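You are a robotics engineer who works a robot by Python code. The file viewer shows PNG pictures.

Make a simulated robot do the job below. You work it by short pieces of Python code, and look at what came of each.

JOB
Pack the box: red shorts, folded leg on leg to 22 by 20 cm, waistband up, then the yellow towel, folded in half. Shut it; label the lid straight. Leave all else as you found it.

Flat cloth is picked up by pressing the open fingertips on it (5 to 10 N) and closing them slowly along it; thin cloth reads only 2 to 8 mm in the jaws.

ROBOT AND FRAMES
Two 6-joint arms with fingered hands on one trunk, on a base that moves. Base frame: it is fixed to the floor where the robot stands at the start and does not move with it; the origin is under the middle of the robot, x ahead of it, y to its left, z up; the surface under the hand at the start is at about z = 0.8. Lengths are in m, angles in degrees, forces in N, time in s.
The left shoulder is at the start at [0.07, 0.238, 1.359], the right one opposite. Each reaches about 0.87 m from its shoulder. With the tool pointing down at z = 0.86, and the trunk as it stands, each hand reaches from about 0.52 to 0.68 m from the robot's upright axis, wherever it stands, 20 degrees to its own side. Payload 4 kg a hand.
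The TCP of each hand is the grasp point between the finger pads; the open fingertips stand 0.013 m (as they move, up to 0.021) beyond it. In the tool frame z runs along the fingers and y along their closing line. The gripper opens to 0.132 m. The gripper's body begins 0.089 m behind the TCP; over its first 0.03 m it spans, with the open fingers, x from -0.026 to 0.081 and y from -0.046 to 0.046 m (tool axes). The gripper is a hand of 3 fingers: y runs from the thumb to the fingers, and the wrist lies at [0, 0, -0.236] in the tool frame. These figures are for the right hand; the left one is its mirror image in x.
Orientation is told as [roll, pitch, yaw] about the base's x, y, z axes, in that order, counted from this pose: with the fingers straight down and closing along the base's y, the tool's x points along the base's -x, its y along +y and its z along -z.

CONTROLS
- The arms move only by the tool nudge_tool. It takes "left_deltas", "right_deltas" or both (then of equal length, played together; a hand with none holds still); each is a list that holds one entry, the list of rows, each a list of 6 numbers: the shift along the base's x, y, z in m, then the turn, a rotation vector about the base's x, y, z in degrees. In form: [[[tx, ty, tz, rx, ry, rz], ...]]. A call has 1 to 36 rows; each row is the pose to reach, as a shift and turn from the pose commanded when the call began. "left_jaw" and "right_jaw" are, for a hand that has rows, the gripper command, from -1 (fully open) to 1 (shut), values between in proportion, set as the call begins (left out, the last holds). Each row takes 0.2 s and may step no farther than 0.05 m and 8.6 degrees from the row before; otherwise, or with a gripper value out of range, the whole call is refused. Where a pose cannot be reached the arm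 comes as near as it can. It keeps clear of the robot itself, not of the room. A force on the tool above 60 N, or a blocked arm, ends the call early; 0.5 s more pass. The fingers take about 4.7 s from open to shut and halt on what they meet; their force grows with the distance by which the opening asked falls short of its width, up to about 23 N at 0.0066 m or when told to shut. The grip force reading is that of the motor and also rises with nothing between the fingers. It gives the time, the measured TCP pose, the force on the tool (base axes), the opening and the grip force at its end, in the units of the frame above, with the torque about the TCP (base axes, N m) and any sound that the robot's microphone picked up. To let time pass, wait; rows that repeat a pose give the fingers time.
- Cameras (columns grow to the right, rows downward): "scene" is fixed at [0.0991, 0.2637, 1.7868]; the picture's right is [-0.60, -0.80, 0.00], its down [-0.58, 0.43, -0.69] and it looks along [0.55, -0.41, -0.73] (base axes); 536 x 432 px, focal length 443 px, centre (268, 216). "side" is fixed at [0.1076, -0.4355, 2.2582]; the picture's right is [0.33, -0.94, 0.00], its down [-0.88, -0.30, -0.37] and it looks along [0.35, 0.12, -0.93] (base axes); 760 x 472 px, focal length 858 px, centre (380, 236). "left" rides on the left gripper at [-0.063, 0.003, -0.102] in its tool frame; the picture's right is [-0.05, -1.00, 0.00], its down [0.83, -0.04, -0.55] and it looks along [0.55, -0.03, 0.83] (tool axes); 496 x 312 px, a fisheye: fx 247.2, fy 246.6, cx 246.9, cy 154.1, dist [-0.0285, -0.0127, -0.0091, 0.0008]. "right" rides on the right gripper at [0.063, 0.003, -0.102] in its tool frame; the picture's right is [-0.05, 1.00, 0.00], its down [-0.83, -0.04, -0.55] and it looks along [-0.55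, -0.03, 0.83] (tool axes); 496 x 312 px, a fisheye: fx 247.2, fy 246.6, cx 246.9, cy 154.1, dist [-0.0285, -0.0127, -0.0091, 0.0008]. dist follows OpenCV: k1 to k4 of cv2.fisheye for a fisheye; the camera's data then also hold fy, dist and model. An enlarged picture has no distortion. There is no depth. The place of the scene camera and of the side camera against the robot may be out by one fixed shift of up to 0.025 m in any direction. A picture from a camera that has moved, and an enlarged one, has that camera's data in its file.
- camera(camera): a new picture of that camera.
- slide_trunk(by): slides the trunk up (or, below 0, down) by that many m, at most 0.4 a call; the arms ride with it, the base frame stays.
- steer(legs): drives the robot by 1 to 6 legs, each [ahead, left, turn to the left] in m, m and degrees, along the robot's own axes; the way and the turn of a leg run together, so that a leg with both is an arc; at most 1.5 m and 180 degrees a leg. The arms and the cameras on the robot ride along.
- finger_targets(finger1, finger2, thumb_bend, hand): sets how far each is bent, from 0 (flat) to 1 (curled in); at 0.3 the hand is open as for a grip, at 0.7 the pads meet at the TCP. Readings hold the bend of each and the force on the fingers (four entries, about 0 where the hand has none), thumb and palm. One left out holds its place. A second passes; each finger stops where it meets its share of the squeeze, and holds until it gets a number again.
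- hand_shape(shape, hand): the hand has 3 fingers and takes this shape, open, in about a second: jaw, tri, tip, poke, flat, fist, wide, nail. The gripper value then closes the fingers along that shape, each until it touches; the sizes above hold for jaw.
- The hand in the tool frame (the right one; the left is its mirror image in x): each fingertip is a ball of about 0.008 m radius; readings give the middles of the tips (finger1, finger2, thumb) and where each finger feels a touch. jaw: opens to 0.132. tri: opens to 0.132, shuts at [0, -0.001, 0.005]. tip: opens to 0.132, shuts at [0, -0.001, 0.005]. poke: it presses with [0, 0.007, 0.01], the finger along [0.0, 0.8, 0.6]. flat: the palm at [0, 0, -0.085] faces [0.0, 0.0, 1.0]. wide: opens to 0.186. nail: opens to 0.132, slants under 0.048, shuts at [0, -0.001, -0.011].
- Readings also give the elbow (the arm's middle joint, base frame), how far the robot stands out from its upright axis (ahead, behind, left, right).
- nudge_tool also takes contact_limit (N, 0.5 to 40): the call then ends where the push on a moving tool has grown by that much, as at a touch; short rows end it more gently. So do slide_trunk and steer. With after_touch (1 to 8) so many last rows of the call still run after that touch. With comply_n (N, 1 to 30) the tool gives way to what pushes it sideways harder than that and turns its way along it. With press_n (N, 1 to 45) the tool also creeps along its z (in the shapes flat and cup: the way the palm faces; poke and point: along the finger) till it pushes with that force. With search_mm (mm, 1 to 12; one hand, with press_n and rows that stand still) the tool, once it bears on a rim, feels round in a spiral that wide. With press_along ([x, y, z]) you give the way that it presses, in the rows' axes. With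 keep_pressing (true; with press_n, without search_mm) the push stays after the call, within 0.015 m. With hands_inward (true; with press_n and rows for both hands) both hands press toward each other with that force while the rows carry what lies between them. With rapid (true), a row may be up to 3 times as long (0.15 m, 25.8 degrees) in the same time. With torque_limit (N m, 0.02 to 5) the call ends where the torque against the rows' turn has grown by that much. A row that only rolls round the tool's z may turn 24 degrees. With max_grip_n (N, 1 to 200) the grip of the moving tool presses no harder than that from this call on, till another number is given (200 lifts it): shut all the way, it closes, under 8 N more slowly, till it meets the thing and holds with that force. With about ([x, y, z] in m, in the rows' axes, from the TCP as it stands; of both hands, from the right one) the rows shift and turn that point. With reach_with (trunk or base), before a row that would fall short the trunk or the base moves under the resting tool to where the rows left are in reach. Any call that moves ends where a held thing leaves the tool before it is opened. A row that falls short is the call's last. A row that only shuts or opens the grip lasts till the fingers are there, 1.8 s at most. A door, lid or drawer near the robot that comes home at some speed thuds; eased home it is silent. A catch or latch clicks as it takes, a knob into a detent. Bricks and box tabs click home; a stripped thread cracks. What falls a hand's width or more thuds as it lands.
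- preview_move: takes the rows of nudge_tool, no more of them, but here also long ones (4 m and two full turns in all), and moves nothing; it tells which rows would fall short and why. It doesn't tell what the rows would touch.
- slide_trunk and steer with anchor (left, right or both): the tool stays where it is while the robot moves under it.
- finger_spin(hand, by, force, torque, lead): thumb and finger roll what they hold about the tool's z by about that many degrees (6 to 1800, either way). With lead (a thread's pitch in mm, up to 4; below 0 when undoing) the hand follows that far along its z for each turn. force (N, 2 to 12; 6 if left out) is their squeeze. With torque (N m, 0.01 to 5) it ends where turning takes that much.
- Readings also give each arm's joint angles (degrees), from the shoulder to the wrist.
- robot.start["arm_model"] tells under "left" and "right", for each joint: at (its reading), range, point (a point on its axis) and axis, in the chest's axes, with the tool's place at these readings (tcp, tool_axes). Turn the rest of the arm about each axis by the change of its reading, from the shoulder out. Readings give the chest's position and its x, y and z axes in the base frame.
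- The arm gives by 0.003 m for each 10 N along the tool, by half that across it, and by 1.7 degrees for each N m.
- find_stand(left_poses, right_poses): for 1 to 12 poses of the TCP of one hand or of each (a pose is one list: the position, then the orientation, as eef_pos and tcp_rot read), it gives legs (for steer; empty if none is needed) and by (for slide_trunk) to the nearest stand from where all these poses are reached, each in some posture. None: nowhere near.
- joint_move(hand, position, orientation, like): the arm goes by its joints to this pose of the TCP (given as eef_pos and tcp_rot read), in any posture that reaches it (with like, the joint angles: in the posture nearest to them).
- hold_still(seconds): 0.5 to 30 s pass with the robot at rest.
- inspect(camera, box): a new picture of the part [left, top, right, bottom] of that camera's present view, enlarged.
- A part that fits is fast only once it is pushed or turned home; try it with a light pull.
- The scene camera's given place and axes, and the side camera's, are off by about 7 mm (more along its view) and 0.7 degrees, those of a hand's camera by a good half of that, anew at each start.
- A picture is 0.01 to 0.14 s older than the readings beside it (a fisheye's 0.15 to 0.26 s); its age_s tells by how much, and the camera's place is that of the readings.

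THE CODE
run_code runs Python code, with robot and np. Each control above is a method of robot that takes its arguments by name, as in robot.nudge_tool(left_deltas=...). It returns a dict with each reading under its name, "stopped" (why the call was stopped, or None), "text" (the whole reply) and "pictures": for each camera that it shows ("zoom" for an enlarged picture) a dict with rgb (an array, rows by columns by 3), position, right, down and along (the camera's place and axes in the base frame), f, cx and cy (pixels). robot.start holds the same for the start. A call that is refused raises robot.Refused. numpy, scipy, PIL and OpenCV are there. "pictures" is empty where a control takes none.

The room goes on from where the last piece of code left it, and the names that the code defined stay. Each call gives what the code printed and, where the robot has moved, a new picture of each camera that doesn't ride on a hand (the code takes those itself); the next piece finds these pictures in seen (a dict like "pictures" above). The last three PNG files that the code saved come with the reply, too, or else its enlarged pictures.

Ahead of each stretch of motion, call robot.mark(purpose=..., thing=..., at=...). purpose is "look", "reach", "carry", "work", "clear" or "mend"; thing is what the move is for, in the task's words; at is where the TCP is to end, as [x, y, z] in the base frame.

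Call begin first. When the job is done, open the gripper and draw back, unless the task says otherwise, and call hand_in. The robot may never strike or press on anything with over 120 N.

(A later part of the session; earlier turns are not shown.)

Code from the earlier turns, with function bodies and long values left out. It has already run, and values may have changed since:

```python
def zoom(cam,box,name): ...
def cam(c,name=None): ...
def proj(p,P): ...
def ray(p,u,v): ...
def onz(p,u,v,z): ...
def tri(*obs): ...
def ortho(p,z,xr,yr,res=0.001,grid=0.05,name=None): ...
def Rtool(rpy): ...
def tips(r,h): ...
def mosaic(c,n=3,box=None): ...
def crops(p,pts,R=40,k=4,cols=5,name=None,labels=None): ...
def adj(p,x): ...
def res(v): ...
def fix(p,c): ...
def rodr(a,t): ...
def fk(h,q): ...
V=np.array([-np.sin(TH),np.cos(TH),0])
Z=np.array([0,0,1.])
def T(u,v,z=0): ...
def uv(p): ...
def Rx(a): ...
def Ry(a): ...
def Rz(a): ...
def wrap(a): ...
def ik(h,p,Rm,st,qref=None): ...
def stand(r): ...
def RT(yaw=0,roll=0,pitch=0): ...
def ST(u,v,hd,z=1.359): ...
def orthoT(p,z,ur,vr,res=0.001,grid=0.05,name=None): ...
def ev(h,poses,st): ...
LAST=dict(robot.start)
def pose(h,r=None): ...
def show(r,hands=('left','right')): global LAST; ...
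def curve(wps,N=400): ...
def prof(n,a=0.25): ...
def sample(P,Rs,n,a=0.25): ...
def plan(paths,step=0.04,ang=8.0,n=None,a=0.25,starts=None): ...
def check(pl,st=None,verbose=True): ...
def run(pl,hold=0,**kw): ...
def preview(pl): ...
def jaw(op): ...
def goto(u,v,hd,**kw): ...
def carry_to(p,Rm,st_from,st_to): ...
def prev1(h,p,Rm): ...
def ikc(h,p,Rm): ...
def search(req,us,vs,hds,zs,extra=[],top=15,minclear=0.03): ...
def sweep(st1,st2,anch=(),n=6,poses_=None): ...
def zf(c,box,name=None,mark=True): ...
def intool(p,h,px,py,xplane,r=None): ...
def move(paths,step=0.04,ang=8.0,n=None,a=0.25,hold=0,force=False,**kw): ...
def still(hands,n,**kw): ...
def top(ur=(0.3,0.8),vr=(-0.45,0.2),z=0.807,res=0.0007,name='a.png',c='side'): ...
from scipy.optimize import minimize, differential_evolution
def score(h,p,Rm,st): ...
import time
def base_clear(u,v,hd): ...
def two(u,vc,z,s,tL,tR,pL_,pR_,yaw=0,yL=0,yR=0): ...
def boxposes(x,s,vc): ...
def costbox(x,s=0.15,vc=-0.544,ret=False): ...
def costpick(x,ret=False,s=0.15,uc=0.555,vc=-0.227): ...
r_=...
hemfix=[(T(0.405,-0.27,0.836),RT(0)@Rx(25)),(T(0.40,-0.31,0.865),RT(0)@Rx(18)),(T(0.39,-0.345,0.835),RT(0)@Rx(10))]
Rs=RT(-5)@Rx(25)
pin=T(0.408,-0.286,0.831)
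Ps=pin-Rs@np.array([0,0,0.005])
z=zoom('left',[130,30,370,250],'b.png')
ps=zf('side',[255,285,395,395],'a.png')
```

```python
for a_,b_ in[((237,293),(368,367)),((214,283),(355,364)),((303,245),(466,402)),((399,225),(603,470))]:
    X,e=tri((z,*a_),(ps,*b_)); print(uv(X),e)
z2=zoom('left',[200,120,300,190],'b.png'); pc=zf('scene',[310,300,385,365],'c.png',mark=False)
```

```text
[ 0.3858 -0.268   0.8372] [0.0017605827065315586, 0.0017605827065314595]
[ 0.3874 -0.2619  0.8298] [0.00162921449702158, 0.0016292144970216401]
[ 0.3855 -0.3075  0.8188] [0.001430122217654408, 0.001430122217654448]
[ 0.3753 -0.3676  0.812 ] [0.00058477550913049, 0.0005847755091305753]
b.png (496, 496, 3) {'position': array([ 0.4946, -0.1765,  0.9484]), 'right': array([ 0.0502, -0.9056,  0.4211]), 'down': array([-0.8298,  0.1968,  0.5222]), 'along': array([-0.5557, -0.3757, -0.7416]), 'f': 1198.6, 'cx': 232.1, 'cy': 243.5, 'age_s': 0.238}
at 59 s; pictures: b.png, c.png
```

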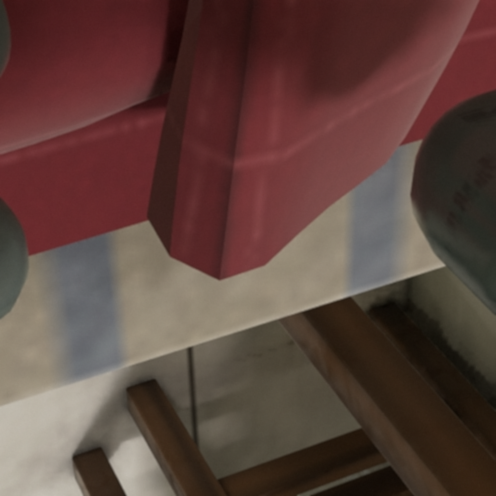

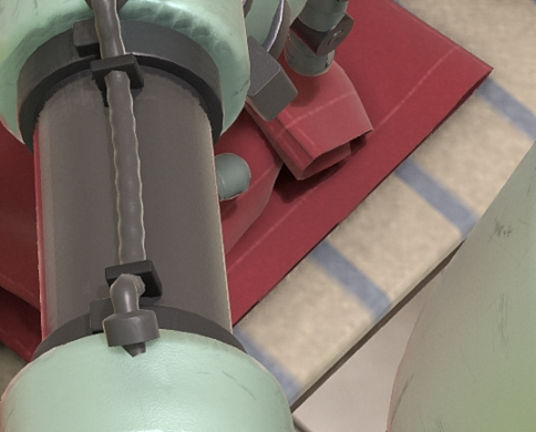

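```python
pin=T(0.405,-0.284,0.8315); Ps=pin-Rs@np.array([0,0,0.005])
move({'left':[(Ps+V*0.013+Z*0.004,Rs),(Ps+V*0.007+Z*0.0005,Rs),(Ps,Rs)]},step=0.009)
z2=zoom('left',[150,60,350,220],'c.png')
still(('left',),7,left_jaw=1)
z=zoom('left',[150,60,350,220],'b.png'); ps=zf('side',[275,305,395,395],'a.png',mark=False)
```

```text
plan left rows 6 margin 30 maxdq 2 v range -0.18 0.05 bad [] qend [  1.   7.  76.  29. -62. 121.] elbow [0.2  0.02 1.15]
t=60.7 stopped=None base [-0.0747 -0.0929  1.4686] hd -45.9
  left uvz [ 0.4041 -0.2822  0.8351] yaw,roll,pitch [ -5.2 -25.    2. ] F [-0.   0.7  0.3] open 0.0372 grip 0.1 ff [0.1, 0.0, 0.0, 0.0, 0.1, 0.1] q [0.5, 6.6, 0.0, 76.1, 28.5, -61.7, 121.7]
   left joints allow a turn about the tool's z of: [290.0, -50.0]
c.png (496, 496, 3) {'position': array([ 0.4902, -0.2003,  0.9266]), 'right': array([ 0.0558, -0.9039,  0.4241]), 'down': array([-0.8341,  0.1913,  0.5174]), 'along': array([-0.5489, -0.3826, -0.7432]), 'f': 540.9, 'cx': 239.0, 'cy': 285.7, 'age_s': 0.241}
t=64.7 stopped=None base [-0.0745 -0.093   1.4686] hd -45.9
  left uvz [ 0.4047 -0.2824  0.8355] yaw,roll,pitch [ -5.2 -25.    2. ] F [-0.1  0.1  0.2] open 0.0 grip 23.0 ff [0.0, 0.1, 0.0, 0.0, 0.0, 0.0] q [0.6, 6.6, 0.0, 76.2, 28.5, -61.7, 121.8]
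   left joints allow a turn about the tool's z of: [290.0, -50.0]
b.png (496, 496, 3) {'position': array([ 0.4902, -0.2   ,  0.9269]), 'right': array([ 0.0558, -0.9037,  0.4243]), 'down': array([-0.8341,  0.1914,  0.5173]), 'along': array([-0.5488, -0.3828, -0.7431]), 'f': 540.9, 'cx': 239.0, 'cy': 285.7, 'age_s': 0.25}
at 65 s; pictures: scene, side, c.png, b.png, a.png
```

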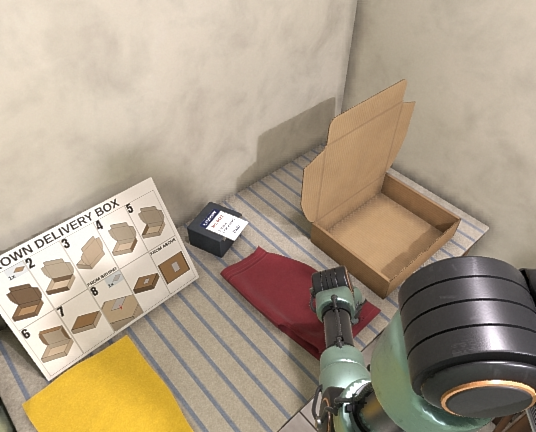

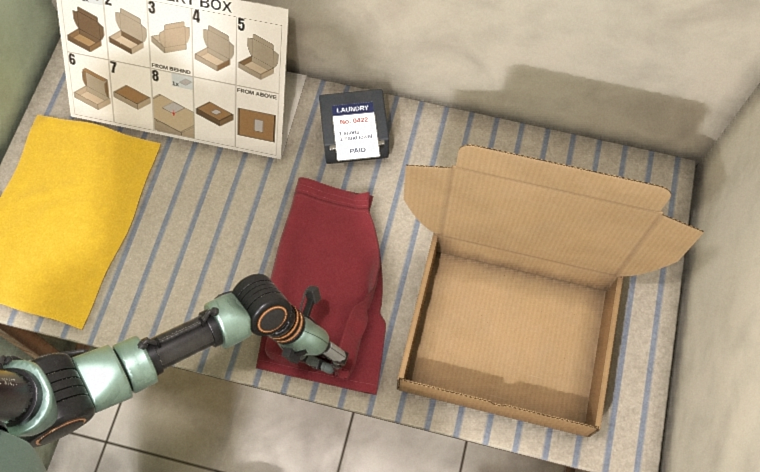

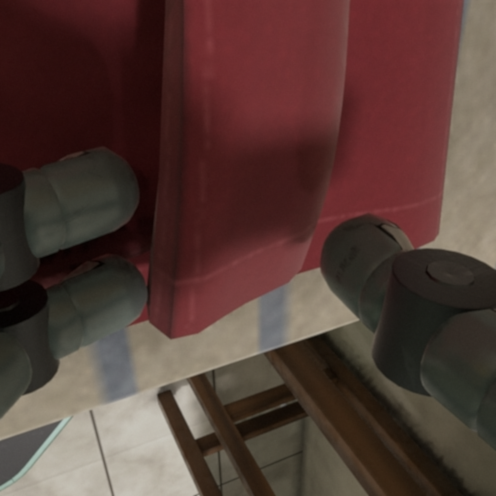

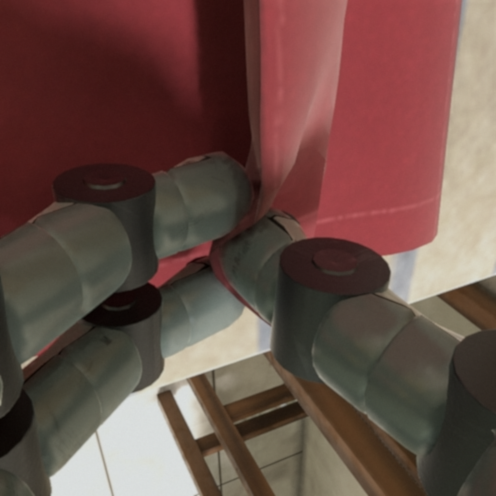

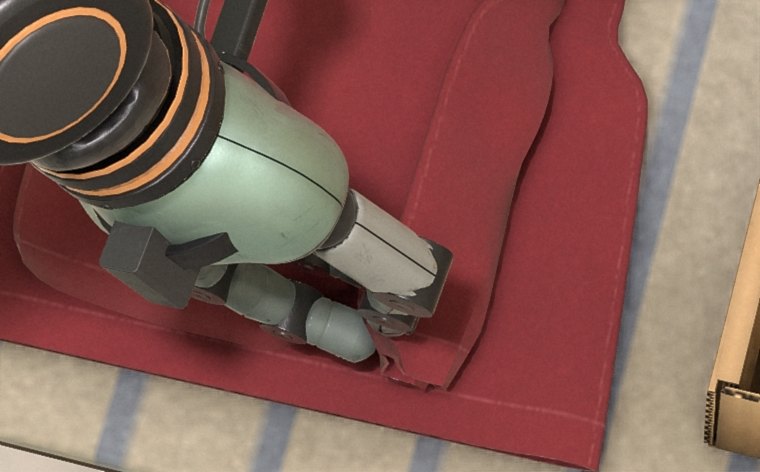

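```python
robot.mark(purpose='work',thing='red shorts, hem corner onto hem corner',at=T(0.392,-0.349,0.835).round(3).tolist())
move({'left':[(T(0.402,-0.30,0.868),RT(-5)@Rx(22)),(T(0.396,-0.33,0.875),RT(-5)@Rx(18)),(T(0.392,-0.349,0.84),RT(-5)@Rx(15))]},step=0.015)
z=cam('left','b.png'); p=top(); pc=zf('scene',[260,250,400,375],'c.png',mark=False)
```

```text
plan left rows 11 margin 12 maxdq 4 v range -0.29 0.02 bad [] qend [ 13.  -4.  66.   8. -68. 129.] elbow [ 0.2  -0.06  1.16]
t=67.1 stopped=None base [-0.0744 -0.0935  1.4686] hd -45.9
  left uvz [ 0.3911 -0.3489  0.8395] yaw,roll,pitch [ -5.3 -15.1   1.7] F [0.4 0.6 0.2] open 0.0 grip 23.1 ff [0.0, 0.1, 0.0, 0.1, 0.1, 0.1] q [12.1, -4.1, 0.0, 66.0, 8.2, -68.4, 129.0]
   left joints allow a turn about the tool's z of: [300.0, -40.0]
at 67 s; pictures: scene, side, b.png, a.png, c.png
```

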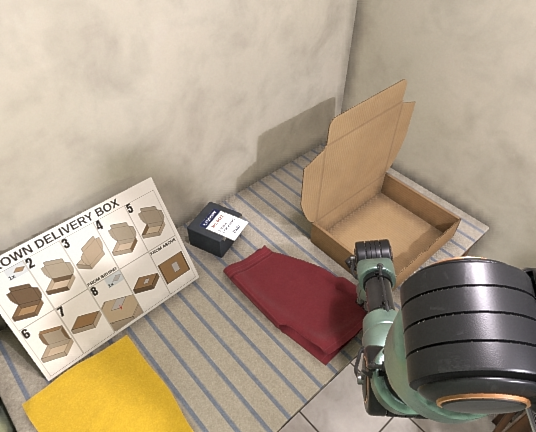

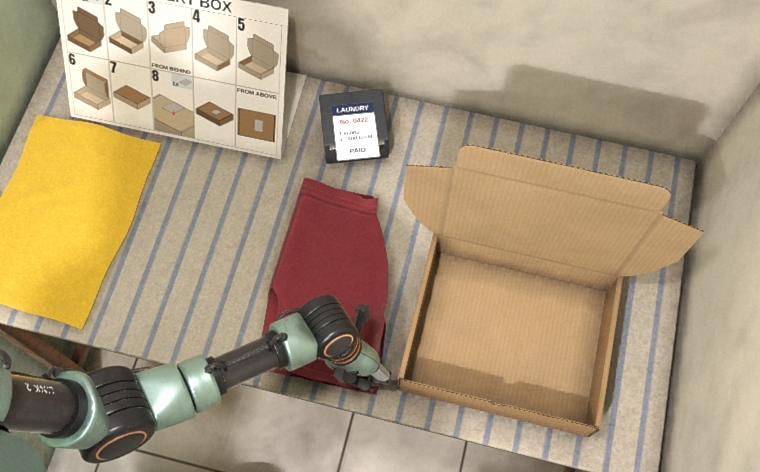

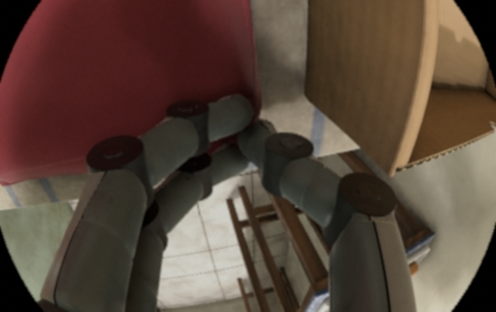

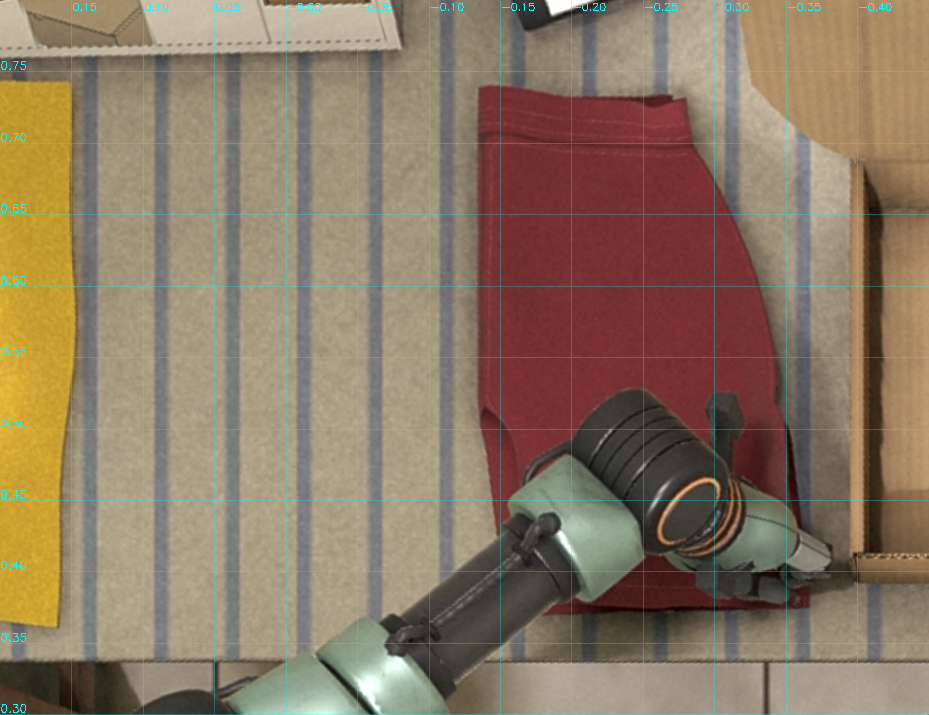

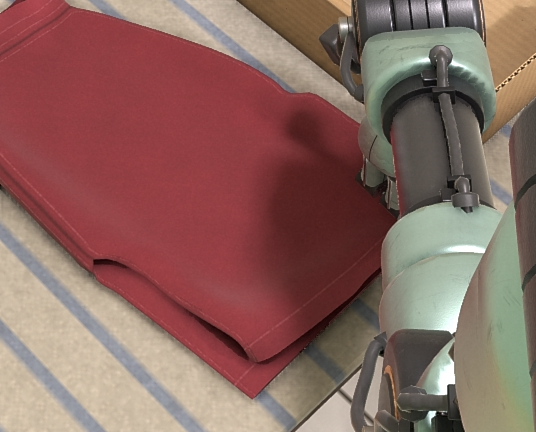

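```python
move({'left':[(T(0.390,-0.350,0.828),RT(-5)@Rx(15))]},step=0.01)
robot.mark(purpose='clear',thing='red shorts',at=T(0.42,-0.27,0.92).round(3).tolist())
still(('left',),4,left_jaw=jaw(0.024))
move({'left':[(T(0.389,-0.353,0.865),RT(-5)@Rx(15)),(T(0.40,-0.32,0.905),RT(-15)@Rx(12)),(T(0.43,-0.25,0.925),RT(-35)@Rx(5))]},step=0.03)
z=cam('left','b.png'); p=top(); pc=zf('scene',[210,235,400,375],'c.png',mark=False)
```

```text
plan left rows 2 margin 12 maxdq 2 v range -0.29 -0.06 bad [] qend [ 13.  -4.  62.   8. -66. 129.] elbow [ 0.2  -0.07  1.16]
t=68.0 stopped=None base [-0.0743 -0.0937  1.4686] hd -45.9
  left uvz [ 0.3911 -0.3508  0.8283] yaw,roll,pitch [ -5.3 -14.6   1.2] F [0.2 0.7 0. ] open 0.0 grip 22.9 ff [0.0, 0.1, 0.0, 0.0, 0.0, 0.0] q [13.1, -4.4, 0.0, 62.5, 7.4, -65.9, 129.0]
   left joints allow a turn about the tool's z of: [300.0, -40.0]
t=69.5 stopped=None base [-0.0745 -0.0935  1.4686] hd -45.9
  left uvz [ 0.3906 -0.3503  0.8281] yaw,roll,pitch [ -5.3 -14.6   1.3] F [0.1 0.3 0. ] open 0.0236 grip 0.2 ff [0.1, 0.1, 0.0, 0.0, 0.0, 0.0] q [13.1, -4.4, 0.0, 62.6, 7.4, -65.9, 129.0]
   left joints allow a turn about the tool's z of: [300.0, -40.0]
 plan left rows 9 margin 10 maxdq 6 v range -0.29 -0.01 bad [] qend [  8.   6.  88.  11. -95. 101.] elbow [ 0.22 -0.01  1.16]
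t=71.9 stopped=None base [-0.0744 -0.0933  1.4686] hd -45.9
  left uvz [ 0.4303 -0.2499  0.9257] yaw,roll,pitch [-35.1  -4.2   2.8] F [0.2 0.1 0. ] open 0.0234 grip 0.1 ff [0.1, 0.0, 0.0, 0.1, 0.0, 0.0] q [7.8, 5.7, 0.0, 88.5, 10.7, -95.1, 101.3]
   left joints allow a turn about the tool's z of: [270.0, -70.0]
at 72 s; pictures: scene, side, b.png, a.png, c.png
```

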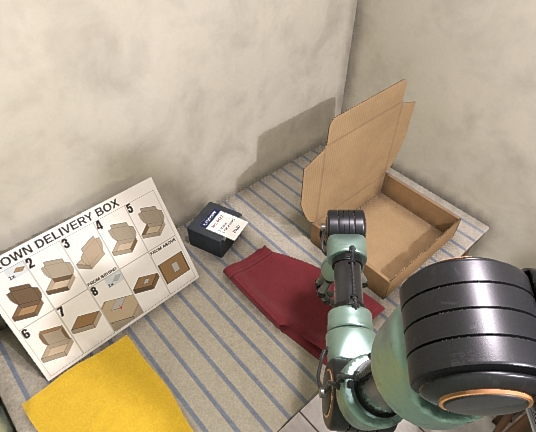

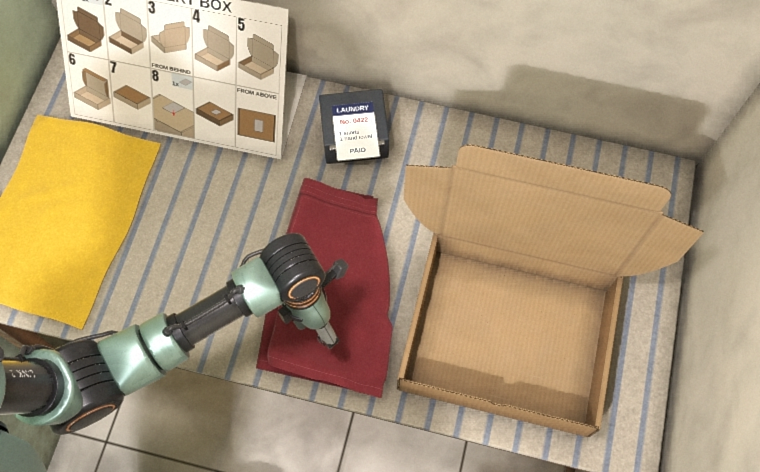

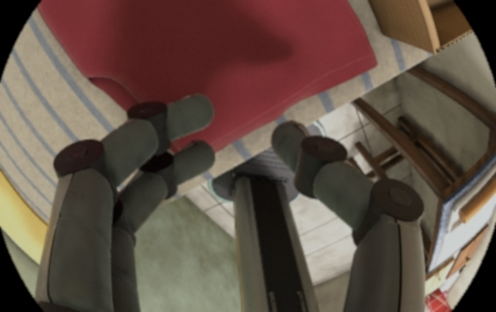

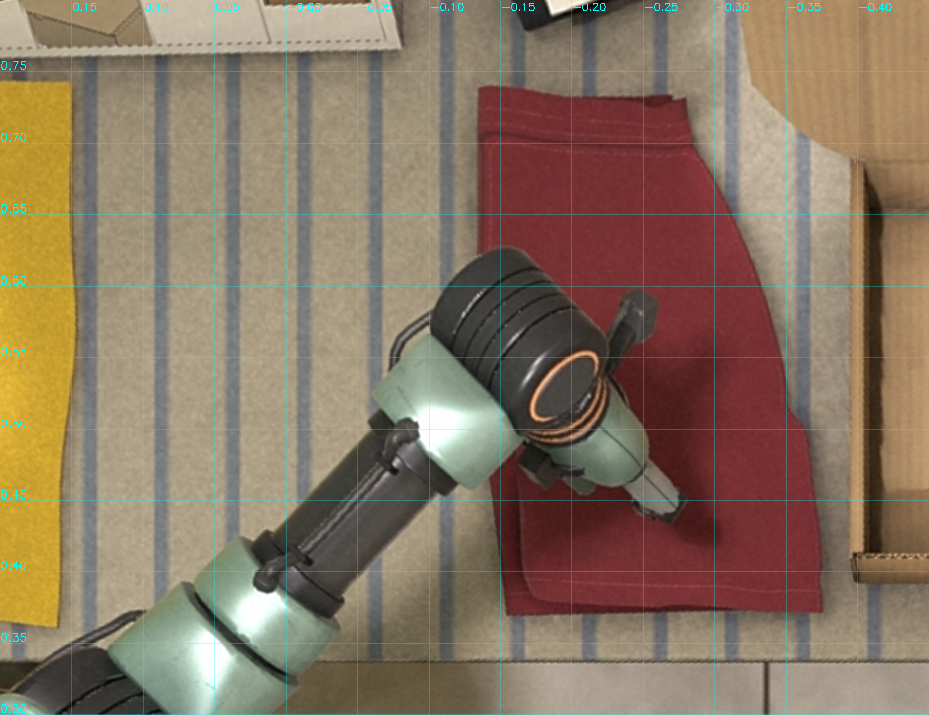

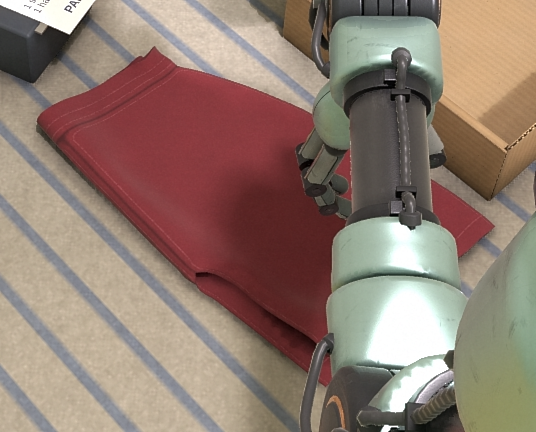

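```python
def blobs(h,p,Rm,s):
    sx=-1 if h=='left' else 1
    L=[(p+Rm@np.array([0.063*sx,0,-0.102]),0.024),(p+Rm@np.array([0.045*sx,0,-0.125]),0.015),(p,0.022),(p+Rm@np.array([0,0,-0.115]),0.04),(p+Rm@np.array([0,0,-0.175]),0.04),(s['wr'],0.065)]
    L+=[(s['wr']+(s['el']-s['wr'])*t,0.048) for t in(0.25,0.5,0.75)]+[(s['el'],0.065)]
    return np.array([l[0] for l in L]),np.array([l[1] for l in L])
def pair(P,st):
    ss={h:ik(h,*P[h],st) for h in P}; sc=[score(h,*P[h],st) for h in P]
    if any(s is None for s in ss.values()): return sc+[0]
    a,ra=blobs('left',*P['left'],ss['left']); b,rb=blobs('right',*P['right'],ss['right'])
    g=(np.linalg.norm(a[:,None]-b[None],axis=2)-ra[:,None]-rb[None]).min()
    return sc+[(g-0.012)*500]
def pickposes(x,zs=(0.815,0.87)): return [two(0.558,-0.2385,zz,0.147,x[4],x[5],0,0,3.7) for zz in zs]
def costpick(x,ret=False):
    st=ST(*x[:4]); sc=sum([pair(P,st) for P in pickposes(x)],[])
    if ret: return np.round(sc),base_clear(*x[:3]),[ik(h,*pickposes(x)[0][h],st)['q'].round(0) for h in('left','right')]
    return -min(min(sc),7)+max(0,0.04-base_clear(*x[:3]))*2000+0.2*max(x[4:6])+0.03*sum(x[4:6])-5*x[3]
r_=differential_evolution(costpick,[(-0.2,0.2),(-0.3,0.15),(-25,10),(1.15,1.485),(0,30),(0,30)],maxiter=50,popsize=10,seed=1,polish=False,tol=1e-3)
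xpick=r_.x.copy(); print(xpick.round(3),costpick(xpick,True))
def costbox(x,s=0.147,vc=-0.553,ret=False):
    st=ST(*x[:4]); sc=sum([pair(P,st) for P in boxposes(x,s,vc)],[])
    if ret: return np.round(sc),base_clear(*x[:3]),[[ik(h,*P[h],st)['q'].round(0) for h in P] for P in boxposes(x,s,vc)]
    return -min(min(sc),7)+max(0,0.04-base_clear(*x[:3]))*2000+0.05*np.abs(x[4:6]-xpick[4:6]).sum()+0.15*abs(x[10])+0.04*np.abs(x[11:]).sum()+0.04*np.abs(x[8:10]).sum()
r_=differential_evolution(costbox,[(-0.1,0.2),(-0.3,0.0),(-55,-25),(1.15,1.45),(0,40),(0,35),(15,40),(18,45),(-25,15),(-20,15),(-8,0),(-15,15),(-15,15)],maxiter=80,popsize=7,seed=2,polish=False,tol=1e-3)
xbox=r_.x.copy(); print(xbox.round(2),costbox(xbox,ret=True))
```

```text
[-0.067 -0.178 -7.3    1.24  13.74  14.231] (array([ 8.,  8.,  7.,  8., 10.,  7.]), np.float64(0.05026806622377157), [array([ 39., -11.,  62.,   5., -97.,  18.]), array([ 56., -12.,  30.,   8., -87.,  -1.])])
[  0.07  -0.13 -48.43   1.19  35.71  14.6   18.65  38.22 -22.12   2.    -0.73  -5.5   -1.72] (array([12.,  7., 34.,  9.,  8., 33.,  9.,  9., 33.]), np.float64(0.04419131463714239), [[array([  30.,   -2.,  110.,   14., -103.,   44.]), array([ 69., -16.,  33.,  27., -79., -37.])], [array([  23.,   -5.,  109.,   23., -106.,   55.]), array([ 62., -15.,  41.,  16., -96., -33.])], [array([  17.,   -6.,  103.,   35., -104.,   64.]), array([  62.,  -14.,   34.,    7., -103.,  -32.])]])
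at 72 s; pictures: none, as the robot has not moved
```

```python
for lab,d in[('shut',{'tPIP':(365,192,-.011),'tDIP':(289,146,-.01),'fPIP':(117,153,-.023),'fDIP':(192,110,-.022)}),('0.024',{'tPIP':(396,198,-.011),'tDIP':(320,147,-.01),'fPIP':(79,155,-.023),'fDIP':(148,111,-.022)})]:
    print(lab,{k:intool(z,'left',*v).round(3).tolist() for k,v in d.items()})
def handpts(h,op):
    "spheres in the tool frame"
    y=0.008+op/2; sx=-1 if h=='left' else 1
    dip=(np.interp(op,[0,0.024,0.054,0.132],[0.024,0.036,0.05,0.078]),np.interp(op,[0,0.054,0.132],[-0.011,-0.015,-0.02]))
    pip=(np.interp(op,[0,0.024,0.054,0.132],[0.048,0.056,0.063,0.072]),np.interp(op,[0,0.054,0.132],[-0.042,-0.052,-0.058]))
    L=[]
    for x,sg in((0.012,1),(-0.012,1),(0,-1)):
        ch=np.array([[x,sg*y,0.005],[x,sg*dip[0],dip[1]],[x,sg*pip[0],pip[1]],[x,sg*0.028,-0.098]]); rr=[0.008,0.0095,0.012,0.012]
        for i in range(3):
            for t in(0,0.5): L.append((*(ch[i]*(1-t)+ch[i+1]*t),rr[i]*(1-t)+rr[i+1]*t))
    L+=[(0,0.018,-0.112,0.029),(0,-0.018,-0.112,0.029),(0,0,-0.14,0.035),(0,0,-0.175,0.04),(0.063*sx,0.003,-0.104,0.021),(0.045*sx,0,-0.128,0.012),(-0.04*sx,0,-0.125,0.016),(0,0,-0.236,0.062)]
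    return np.array(L)
def sdbox(P,lo,hi):
    q=np.maximum(np.array(lo)-P,P-np.array(hi)); return np.linalg.norm(np.maximum(q,0),axis=1)+np.minimum(q.max(1),0)
OBST={'front':((0.392,-0.73,0.8),(0.397,-0.398,0.879)),'lw':((0.392,-0.408,0.8),(0.66,-0.398,0.879)),'rw':((0.392,-0.73,0.8),(0.66,-0.72,0.879)),
'lid':((0.655,-0.72,0.8),(0.665,-0.408,1.18)),'flaps':((0.652,-0.787,0.9),(0.665,-0.339,1.112)),'table':((0.338,-0.85,0.76),(0.96,0.44,0.80)),
'disp':((0.755,-0.29,0.8),(0.94,-0.12,0.876)),'rwall':((-2,-1,0),(2,-0.853,2)),'lwall':((-2,0.442,0),(2,0.6,2)),'sidetab':((-1,-0.86,0),(0.01,-0.47,0.92)),'sheet':((0.77,-0.085,0.8),(0.95,0.4,1.0))}
def gaps(h,p,Rm,op,st,s=None,obst=None):
    H=handpts(h,op); P=H[:,:3]@Rm.T+p; r=H[:,3]
    s=s or ik(h,p,Rm,st)
    if s is not None:
        P=np.vstack([P]+[s['wr']+(s['el']-s['wr'])*t for t in(0.2,0.4,0.6,0.8,1)]+[(s['el']+s['sh'])/2]); r=np.r_[r,0.048,0.04,0.048,0.05,0.062,0.055]
    P=uv(P)
    return {k:float((sdbox(P,*b)-r).min()) for k,b in (obst or OBST).items()}
def boxposes(x,s=0.147,vc=-0.553):
    u,v,hd,z,tL,tR,p1L,p1R,p2L,p2R,yaw,yL,yR=x
    return [two(0.61,vc,0.975,s,tL,tR,p1L,p1R,yaw,yL,yR),two(0.53,vc,0.91,s,tL,tR,(p1L+p2L)/2,(p1R+p2R)/2,yaw,yL,yR),two(0.462,vc,0.852,s,tL,tR,p2L,p2R,yaw,yL,yR)]
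def costbox(x,ret=False):
    st=ST(*x[:4]); sc=[]
    for P in boxposes(x):
        sc+=pair(P,st)+[min(gaps(h,*P[h],0.012,st).values())*1000 for h in P]
    if ret: return np.round(sc).reshape(3,-1),base_clear(*x[:3]),[[ik(h,*P[h],st)['q'].round(0) for h in P] for P in boxposes(x)]
    return -min(min(sc),7)+max(0,0.04-base_clear(*x[:3]))*2000+0.08*np.abs(x[4:6]-xpick[4:6]).sum()+0.1*abs(x[10])+0.04*np.abs(x[11:]).sum()+0.04*np.abs(x[8:10]).sum()
t0=time.time()
r_=differential_evolution(costbox,[(-0.1,0.15),(-0.25,0.0),(-52,-30),(1.15,1.4),(0,35),(0,30),(10,40),(18,45),(-25,15),(-20,20),(-8,0),(-15,15),(-15,15)],maxiter=70,popsize=6,seed=3,polish=False,tol=1e-3,x0=[0.01,-0.12,-42.67,1.27,14,10,19,38,-20,5,-7,-2,0])
xbox=r_.x.copy(); print(xbox.round(2),costbox(xbox,True),time.time()-t0)
```

```text
shut {'tPIP': [-0.011, -0.041, -0.044], 'tDIP': [-0.01, -0.018, -0.014], 'fPIP': [-0.023, 0.041, -0.044], 'fDIP': [-0.022, 0.023, -0.009]}
0.024 {'tPIP': [-0.011, -0.054, -0.048], 'tDIP': [-0.01, -0.032, -0.014], 'fPIP': [-0.023, 0.056, -0.046], 'fDIP': [-0.022, 0.043, -0.01]}
[  0.03  -0.12 -46.64   1.16  31.54  11.37  34.26  41.08 -19.14   2.74  -0.61  -4.75 -11.36] (array([[ 7.,  5., 19.,  1., 18.],
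       [ 7.,  7., 21., 44., 73.],
       [ 5.,  1., 24., 20.,  5.]]), np.float64(0.042049821126403264), [[array([ 34., -10., 108.,  -6., -96.,  31.]), array([ 71., -18.,  35.,  19., -72., -24.])], [array([  31.,  -10.,  104.,    9., -108.,   47.]), array([ 66., -16.,  40.,  12., -90., -21.])], [array([  28.,   -6.,   96.,   31., -110.,   64.]), array([ 71., -15.,  23.,   7., -96., -20.])]]) 27.77899146080017
at 72 s; pictures: none, as the robot has not moved
```

```python
def boxposes(x,s=0.147,vc=-0.553):
    u,v,hd,z,tL,tR,p1L,p1R,p2L,p2R,yaw,yL,yR=x
    return [two(0.612,vc,0.975,s,tL,tR,p1L,p1R,yaw,yL,yR),two(0.545,vc,0.91,s,tL,tR,(p1L+p2L)/2,(p1R+p2R)/2,yaw,yL,yR),two(0.485,vc,0.858,s,tL,tR,p2L,p2R,yaw,yL,yR)]
def costbox(x,ret=False):
    st=ST(*x[:4]); sc=[]
    for P in boxposes(x):
        sc+=pair(P,st)+[min(gaps(h,*P[h],0.012,st).values())*1000 for h in P]
    if ret: return np.round(sc).reshape(3,-1),base_clear(*x[:3]),[[ik(h,*P[h],st)['q'].round(0) for h in P] for P in boxposes(x)]
    sc=np.array(sc)
    return np.sqrt((np.maximum(0,8-sc)**2).sum())+max(0,0.04-base_clear(*x[:3]))*2000+0.08*np.abs(x[4:6]-xpick[4:6]).sum()+0.15*abs(x[10])+0.04*np.abs(x[11:]).sum()+0.05*np.abs(x[8:10]-15).sum()
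def opt(f,x0,bounds,n=3,seed=0,sig=0.15,it=60,pop=30):
    "small CMA-like search"
    rng=np.random.default_rng(seed); B=np.array(bounds,float); w=B[:,1]-B[:,0]; m=(np.array(x0,float)-B[:,0])/w; C=np.eye(len(m))*sig**2; best=(f(np.array(x0,float)),np.array(x0,float))
    for k in range(it):
        X=np.clip(rng.multivariate_normal(m,C,pop),0,1); y=np.array([f(B[:,0]+x*w) for x in X]); o=np.argsort(y)[:pop//4]
        if y[o[0]]<best[0]: best=(y[o[0]],B[:,0]+X[o[0]]*w)
        wt=np.log(len(o)+0.5)-np.log(np.arange(1,len(o)+1)); wt/=wt.sum(); D=X[o]-m
        C=0.8*C+0.2*(D.T*wt)@D+1e-9*np.eye(len(m)); m=wt@X[o]
    return best
BB=[(-0.15,0.15),(-0.25,0.0),(-52,-25),(1.15,1.45),(0,40),(0,30),(20,50),(25,55),(0,30),(0,35),(-6,0),(-15,15),(-15,15)]
t0=time.time()
for x0 in([-0.03,-0.13,-40,1.25,20,10,30,45,5,20,-3,-5,-5],[0.05,-0.15,-43,1.3,32,15,30,45,5,15,-3,-5,-5]):
    y,x=opt(costbox,x0,BB,it=70); print(round(y,1),x.round(2),costbox(x,True),time.time()-t0)
```

```text
3.2 [ -0.04  -0.12 -41.12   1.15  26.79  14.03  46.66  54.94   2.59  19.65  -1.4  -12.99 -15.  ] (array([[12.,  8., 19.,  8., 21.],
       [ 8., 10., 18., 46., 73.],
       [10.,  8., 18., 30., 10.]]), np.float64(0.040261534991813175), [[array([ 40.,  -9.,  94.,  -2., -81.,  17.]), array([ 70., -15.,  30.,  25., -53., -27.])], [array([ 39., -11.,  90.,   3., -96.,  26.]), array([ 65., -13.,  39.,  18., -72., -20.])], [array([  40.,  -10.,   82.,   14., -105.,   37.]), array([ 68., -11.,  30.,  14., -83., -17.])]]) 12.788906574249268
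3.1 [ -0.    -0.12 -45.16   1.15  31.92  14.4   49.53  54.34   4.97  18.5   -0.17 -15.    -8.31] (array([[15.,  8., 31.,  9., 19.],
       [ 8.,  9., 29., 33., 75.],
       [ 8.,  9., 26., 25., 12.]]), np.float64(0.04005492479440831), [[array([ 31.,  -5., 107.,   3., -82.,  16.]), array([ 71., -15.,  30.,  34., -60., -38.])], [array([ 29.,  -9., 105.,   7., -96.,  27.]), array([ 65., -14.,  39.,  23., -78., -30.])], [array([  29.,   -9.,   98.,   17., -105.,   39.]), array([ 67., -13.,  31.,  16., -88., -27.])]]) 26.17929172515869
at 72 s; pictures: none, as the robot has not moved
```

```python
xbox=np.array([-0.04,-0.12,-41.1,1.15,26.8,14,46.7,55,2.6,19.7,-1.4,-13,-15])
for zc in(1.18,1.21,1.24):
    x=np.array([-0.08,-0.175,-7,zc,14,14]); print(zc,costpick(x,True))
sweep(stand(LAST),ST(-0.08,-0.175,-7,1.469),n=5)
robot.mark(purpose='reach',thing='red shorts, middle line, both hands',at=T(0.558,-0.2385,0.82).round(3).tolist())
goto(-0.08,-0.175,-7)
p=top()
```

```text
1.18 (array([ 9., 11.,  7.,  4., 11.,  7.]), np.float64(0.05173415116182834), [array([  44.,  -11.,   63.,    6., -104.,   20.]), array([ 60., -12.,  34.,   8., -95.,   0.])])
1.21 (array([10.,  5.,  7.,  8., 11.,  7.]), np.float64(0.05173415116182834), [array([ 43., -11.,  60.,   6., -99.,  19.]), array([ 61., -12.,  27.,   8., -88.,  -1.])])
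Traceback (most recent call last):
  File "code46", line 4, in <module>
    x=np.array([-0.08,-0.175,-7,zc,14,14]); print(zc,costpick(x,True))
                                                     ~~~~~~~~^^^^^^^^
  File "code43", line 16, in costpick
    if ret: return np.round(sc),base_clear(*x[:3]),[ik(h,*pickposes(x)[0][h],st)['q'].round(0) for h in('left','right')]
                                                    ~~~~~~~~~~~~~~~~~~~~~~~~~~~~^^^^^
TypeError: 'NoneType' object is not subscriptable
at 72 s; pictures: none, as the robot has not moved
```

```python
sweep(stand(LAST),ST(-0.07,-0.175,-7,1.469),n=5)
robot.mark(purpose='reach',thing='red shorts, middle line, both hands',at=T(0.558,-0.2385,0.82).round(3).tolist())
goto(-0.07,-0.175,-7)
p=top()
sb=stand(LAST); bu,bv=uv([sb[0],sb[1],0])[:2]
def cp2(x,ret=False):
    st=sb[:3]+(x[0],); Ps=[two(0.558,-0.2385,zz,0.147,x[1],x[2],0,0,3.7) for zz in(0.813,0.86)]
    sc=np.array(sum([pair(P,st) for P in Ps],[]))
    if ret: return sc.round()
    return np.sqrt((np.maximum(0,7-sc)**2).sum())+0.2*max(x[1:])+0.03*sum(x[1:])-5*x[0]
y,xp=opt(cp2,[1.22,14,14],[(1.12,1.4),(0,30),(0,30)],it=25,pop=20); print(xp,cp2(xp,True))
```

```text
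0.0 gap 0.07 | l tcp [ 0.43 -0.25  0.93] mg 20 el [ 0.22 -0.01  1.16] | r tcp [-0.13 -0.68  1.12] mg 28 el [-0.41 -0.54  1.41]
0.2 gap 0.05 | l tcp [ 0.45 -0.18  0.93] mg 20 el [0.2  0.02 1.16] | r tcp [-0.03 -0.7   1.12] mg 28 el [-0.33 -0.61  1.41]
0.5 gap 0.04 | l tcp [ 0.46 -0.11  0.93] mg 20 el [0.18 0.04 1.16] | r tcp [ 0.07 -0.7   1.12] mg 28 el [-0.24 -0.67  1.41]
0.8 gap 0.05 | l tcp [ 0.45 -0.05  0.93] mg 20 el [0.14 0.06 1.16] | r tcp [ 0.16 -0.69  1.12] mg 28 el [-0.15 -0.71  1.41]
1.0 gap 0.05 | l tcp [0.42 0.02 0.93] mg 20 el [0.1  0.08 1.16] | r tcp [ 0.25 -0.66  1.12] mg 28 el [-0.05 -0.74  1.41]
t=74.7 stopped=None base [-0.0381 -0.1687  1.4686] hd -5.9
  left uvz [0.4497 0.0344 0.925 ] yaw,roll,pitch [ 5.  -5.  -0.5] F [-0.3  0.3 -0.2] open 0.0234 grip 0.1 ff [0.0, 0.0, 0.0, 0.0, 0.0, 0.1] q [7.9, 5.7, 0.0, 88.4, 10.7, -95.0, 101.3]
  right uvz [ 0.291  -0.6518  1.1239] yaw,roll,pitch [-6.   0.   0.2] F [0.  0.1 0.2] open 0.1319 grip 0.1 ff [0.0, 0.0, 0.0, 0.1, 0.1, 0.0] q [-16.2, 85.5, 0.0, 116.0, 78.7, -77.4, -63.4]
[ 1.3261 23.3286 13.0059] [ 9.  7. 16.  7. 10. 16.]
at 75 s; pictures: scene, side, a.png
```

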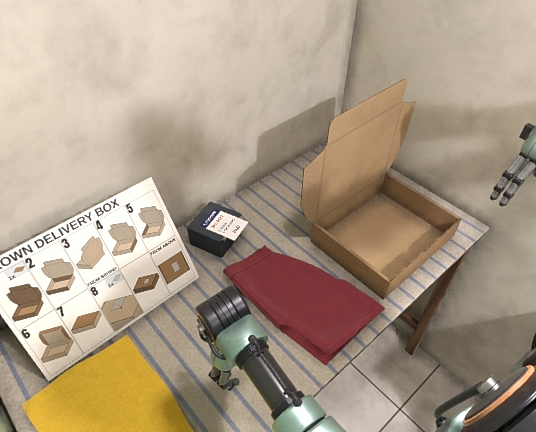

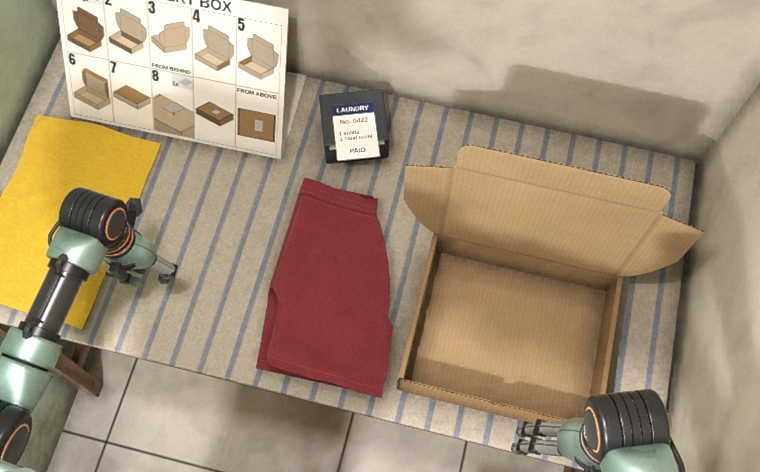

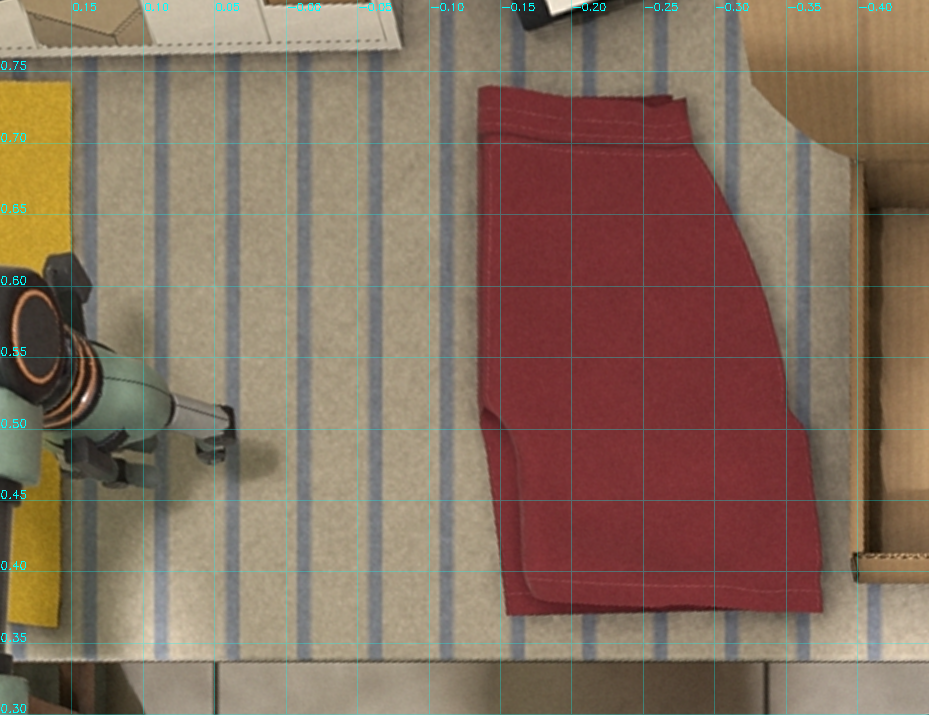

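```python
for zc in(1.2,1.24,1.28,1.31):
    print(zc,[ (t,cp2([zc,t,t2],True)[[0,1,3,4]].tolist()) for t,t2 in((14,13),(18,12),(21,12))])
zc=1.30; tL,tR=19,13
dz=LAST['chest position'][2]-zc
H=two(0.545,-0.2385,0.86+dz,0.147,tL,tR,0,0,3.7)
pl_=plan({'left':[(T(0.51,-0.06,1.0),RT(-45,-12)),H['left']],'right':[(T(0.43,-0.50,1.08),RT(-35,8)),H['right']]},step=0.045)
check(pl_); preview(pl_)
def pathgaps(pl,op,st=None,obst=None):
    st=st or stand(LAST)
    for h,(p,r,_) in pl.items():
        G=[gaps(h,p[i],r[i].as_matrix(),op[h] if isinstance(op,dict) else op,st,obst=obst) for i in range(len(p))]
        m={k:min(g[k] for g in G) for k in G[0]}; print('  gaps',h,{k:round(v,3) for k,v in m.items() if v<0.05})
pathgaps(pl_,0.09)
```

```text
1.2 [(14, [-2.0, 8.0, -3.0, 4.0]), (18, [1.0, 7.0, 1.0, 4.0]), (21, [3.0, 7.0, 3.0, 4.0])]
1.24 [(14, [-2.0, 9.0, -3.0, 8.0]), (18, [2.0, 8.0, 1.0, 7.0]), (21, [4.0, 8.0, 3.0, 7.0])]
1.28 [(14, [-0.0, 10.0, -2.0, 9.0]), (18, [3.0, 10.0, 1.0, 8.0]), (21, [5.0, 10.0, 4.0, 8.0])]
1.31 [(14, [1.0, 12.0, -1.0, 10.0]), (18, [4.0, 11.0, 2.0, 9.0]), (21, [6.0, 11.0, 5.0, 9.0])]
 plan left rows 17 margin 0 maxdq 7 v range -0.09 0.08 bad [] qend [ 30. -13.  72.   7. -98.  17.] elbow [ 0.23 -0.03  1.21]
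 plan right rows 17 margin -4 maxdq 11 v range -0.72 -0.36 bad [4, 5, 6, 7, 8, 9] qend [ 40. -11.  56.   4. -98.  -2.] elbow [ 0.24 -0.37  1.25]
right hand would fall short: row 6, 7, 8, 9, 10, 11, 12, 13, 14 (row 6: joint 5 at its end (1 is at the shoulder); short by 0.036 m and 5.0 degrees; another posture of the arm reaches the last pose; with reach_with the robot looks for a place from which the rows are in reach)
left fingertips at the last pose, as now bent (base frame): [[0.575, -0.127, 1.028], [0.57, -0.105, 1.02], [0.532, -0.122, 1.025]]
right fingertips at the last pose, as now bent (base frame): [[0.643, -0.238, 1.028], [0.647, -0.262, 1.023], [0.498, -0.273, 1.026]]
  gaps left {}
  gaps right {'flaps': 0.023}
at 75 s; pictures: scene, side
```

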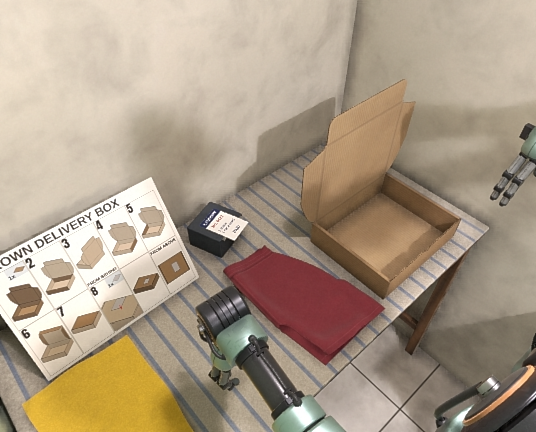

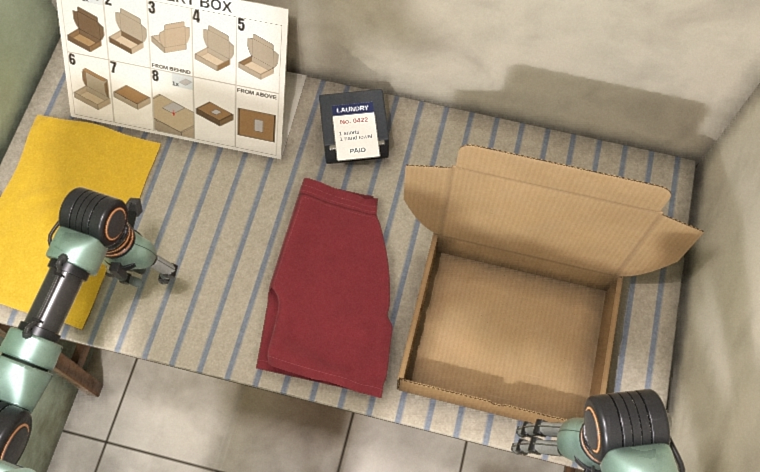

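```python
zc=1.32; tL,tR=20,12
dz=LAST['chest position'][2]-zc
H=two(0.548,-0.2385,0.86+dz,0.147,tL,tR,3,2,3.7)
pl_=plan({'left':[(T(0.51,-0.06,0.98),RT(-45,-12)),H['left']],'right':[(T(0.45,-0.52,1.04),RT(-40,6,-12)),H['right']]},step=0.045)
ok=check(pl_); pathgaps(pl_,0.07)
t=robot.preview_move(**{h+'_deltas':[v[2].round(5).tolist()] for h,v in pl_.items()})['text']; print(t[:300])
if 'fall short' not in t:
    run(pl_,left_jaw=jaw(0.062),right_jaw=jaw(0.062))
    show(robot.slide_trunk(by=float(-dz)))
    a=cam('left','a.png'); b=cam('right','b.png'); ps=zf('side',[230,160,430,400],'c.png')
```

```text
plan left rows 17 margin -0 maxdq 7 v range -0.09 0.08 bad [16] qend [ 27. -13.  72.   7. -92.  15.] elbow [ 0.22 -0.03  1.2 ]
 plan right rows 17 margin 6 maxdq 10 v range -0.72 -0.36 bad [] qend [ 39. -12.  55.   3. -93.  -2.] elbow [ 0.23 -0.37  1.24]
  gaps left {}
  gaps right {'flaps': 0.024}
every row is in reach
left fingertips at the last pose, as now bent (base frame): [[0.578, -0.127, 1.009], [0.574, -0.105, 1.001], [0.535, -0.122, 1.004]]
right fingertips at the last pose, as now bent (base frame): [[0.647, -0.238, 1.01], [0.65, -0.261, 1.005], [0.501, -0.272, 1.004]]
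t=79.2 stopped=None base [-0.0369 -0.1677  1.4686] hd -5.9
  left uvz [ 0.5431 -0.1649  1.0089] yaw,roll,pitch [-86.3 -19.6  -4.2] F [-0.2  0.2  0.5] open 0.061 grip 0.1 ff [0.0, 0.0, 0.0, 0.0, 0.0, 0.1] q [26.9, -12.7, 0.0, 73.3, 7.2, -92.8, 14.8]
  right uvz [ 0.5503 -0.3117  1.0103] yaw,roll,pitch [-86.4  11.8  -1.2] F [-0.1  0.1  0.2] open 0.0616 grip 0.0 ff [0.0, 0.0, 0.0, 0.1, 0.0, 0.0] q [37.8, -12.1, 0.0, 57.8, 2.2, -94.5, -2.2]
   left joints allow a turn about the tool's z of: [180.0, -150.0] | right joints allow a turn about the tool's z of: [170.0, -170.0]
t=81.6 stopped=None base [-0.0374 -0.1677  1.32  ] hd -5.9
  left uvz [ 0.5428 -0.1648  0.8611] yaw,roll,pitch [-86.3 -19.6  -4.3] F [-0.4  0.1  0.3] open 0.061 grip 0.0 ff [0.0, 0.0, 0.0, 0.1, 0.1, 0.1] q [26.9, -12.7, 0.0, 73.4, 7.2, -92.8, 14.8]
  right uvz [ 0.5503 -0.311   0.8623] yaw,roll,pitch [-86.4  11.8  -1.2] F [-0.4  0.3  0. ] open 0.0616 grip 0.1 ff [0.0, 0.0, 0.0, 0.0, 0.0, 0.0] q [37.9, -12.1, 0.0, 57.6, 2.2, -94.5, -2.2]
at 82 s; pictures: scene, side, a.png, b.png, c.png
```

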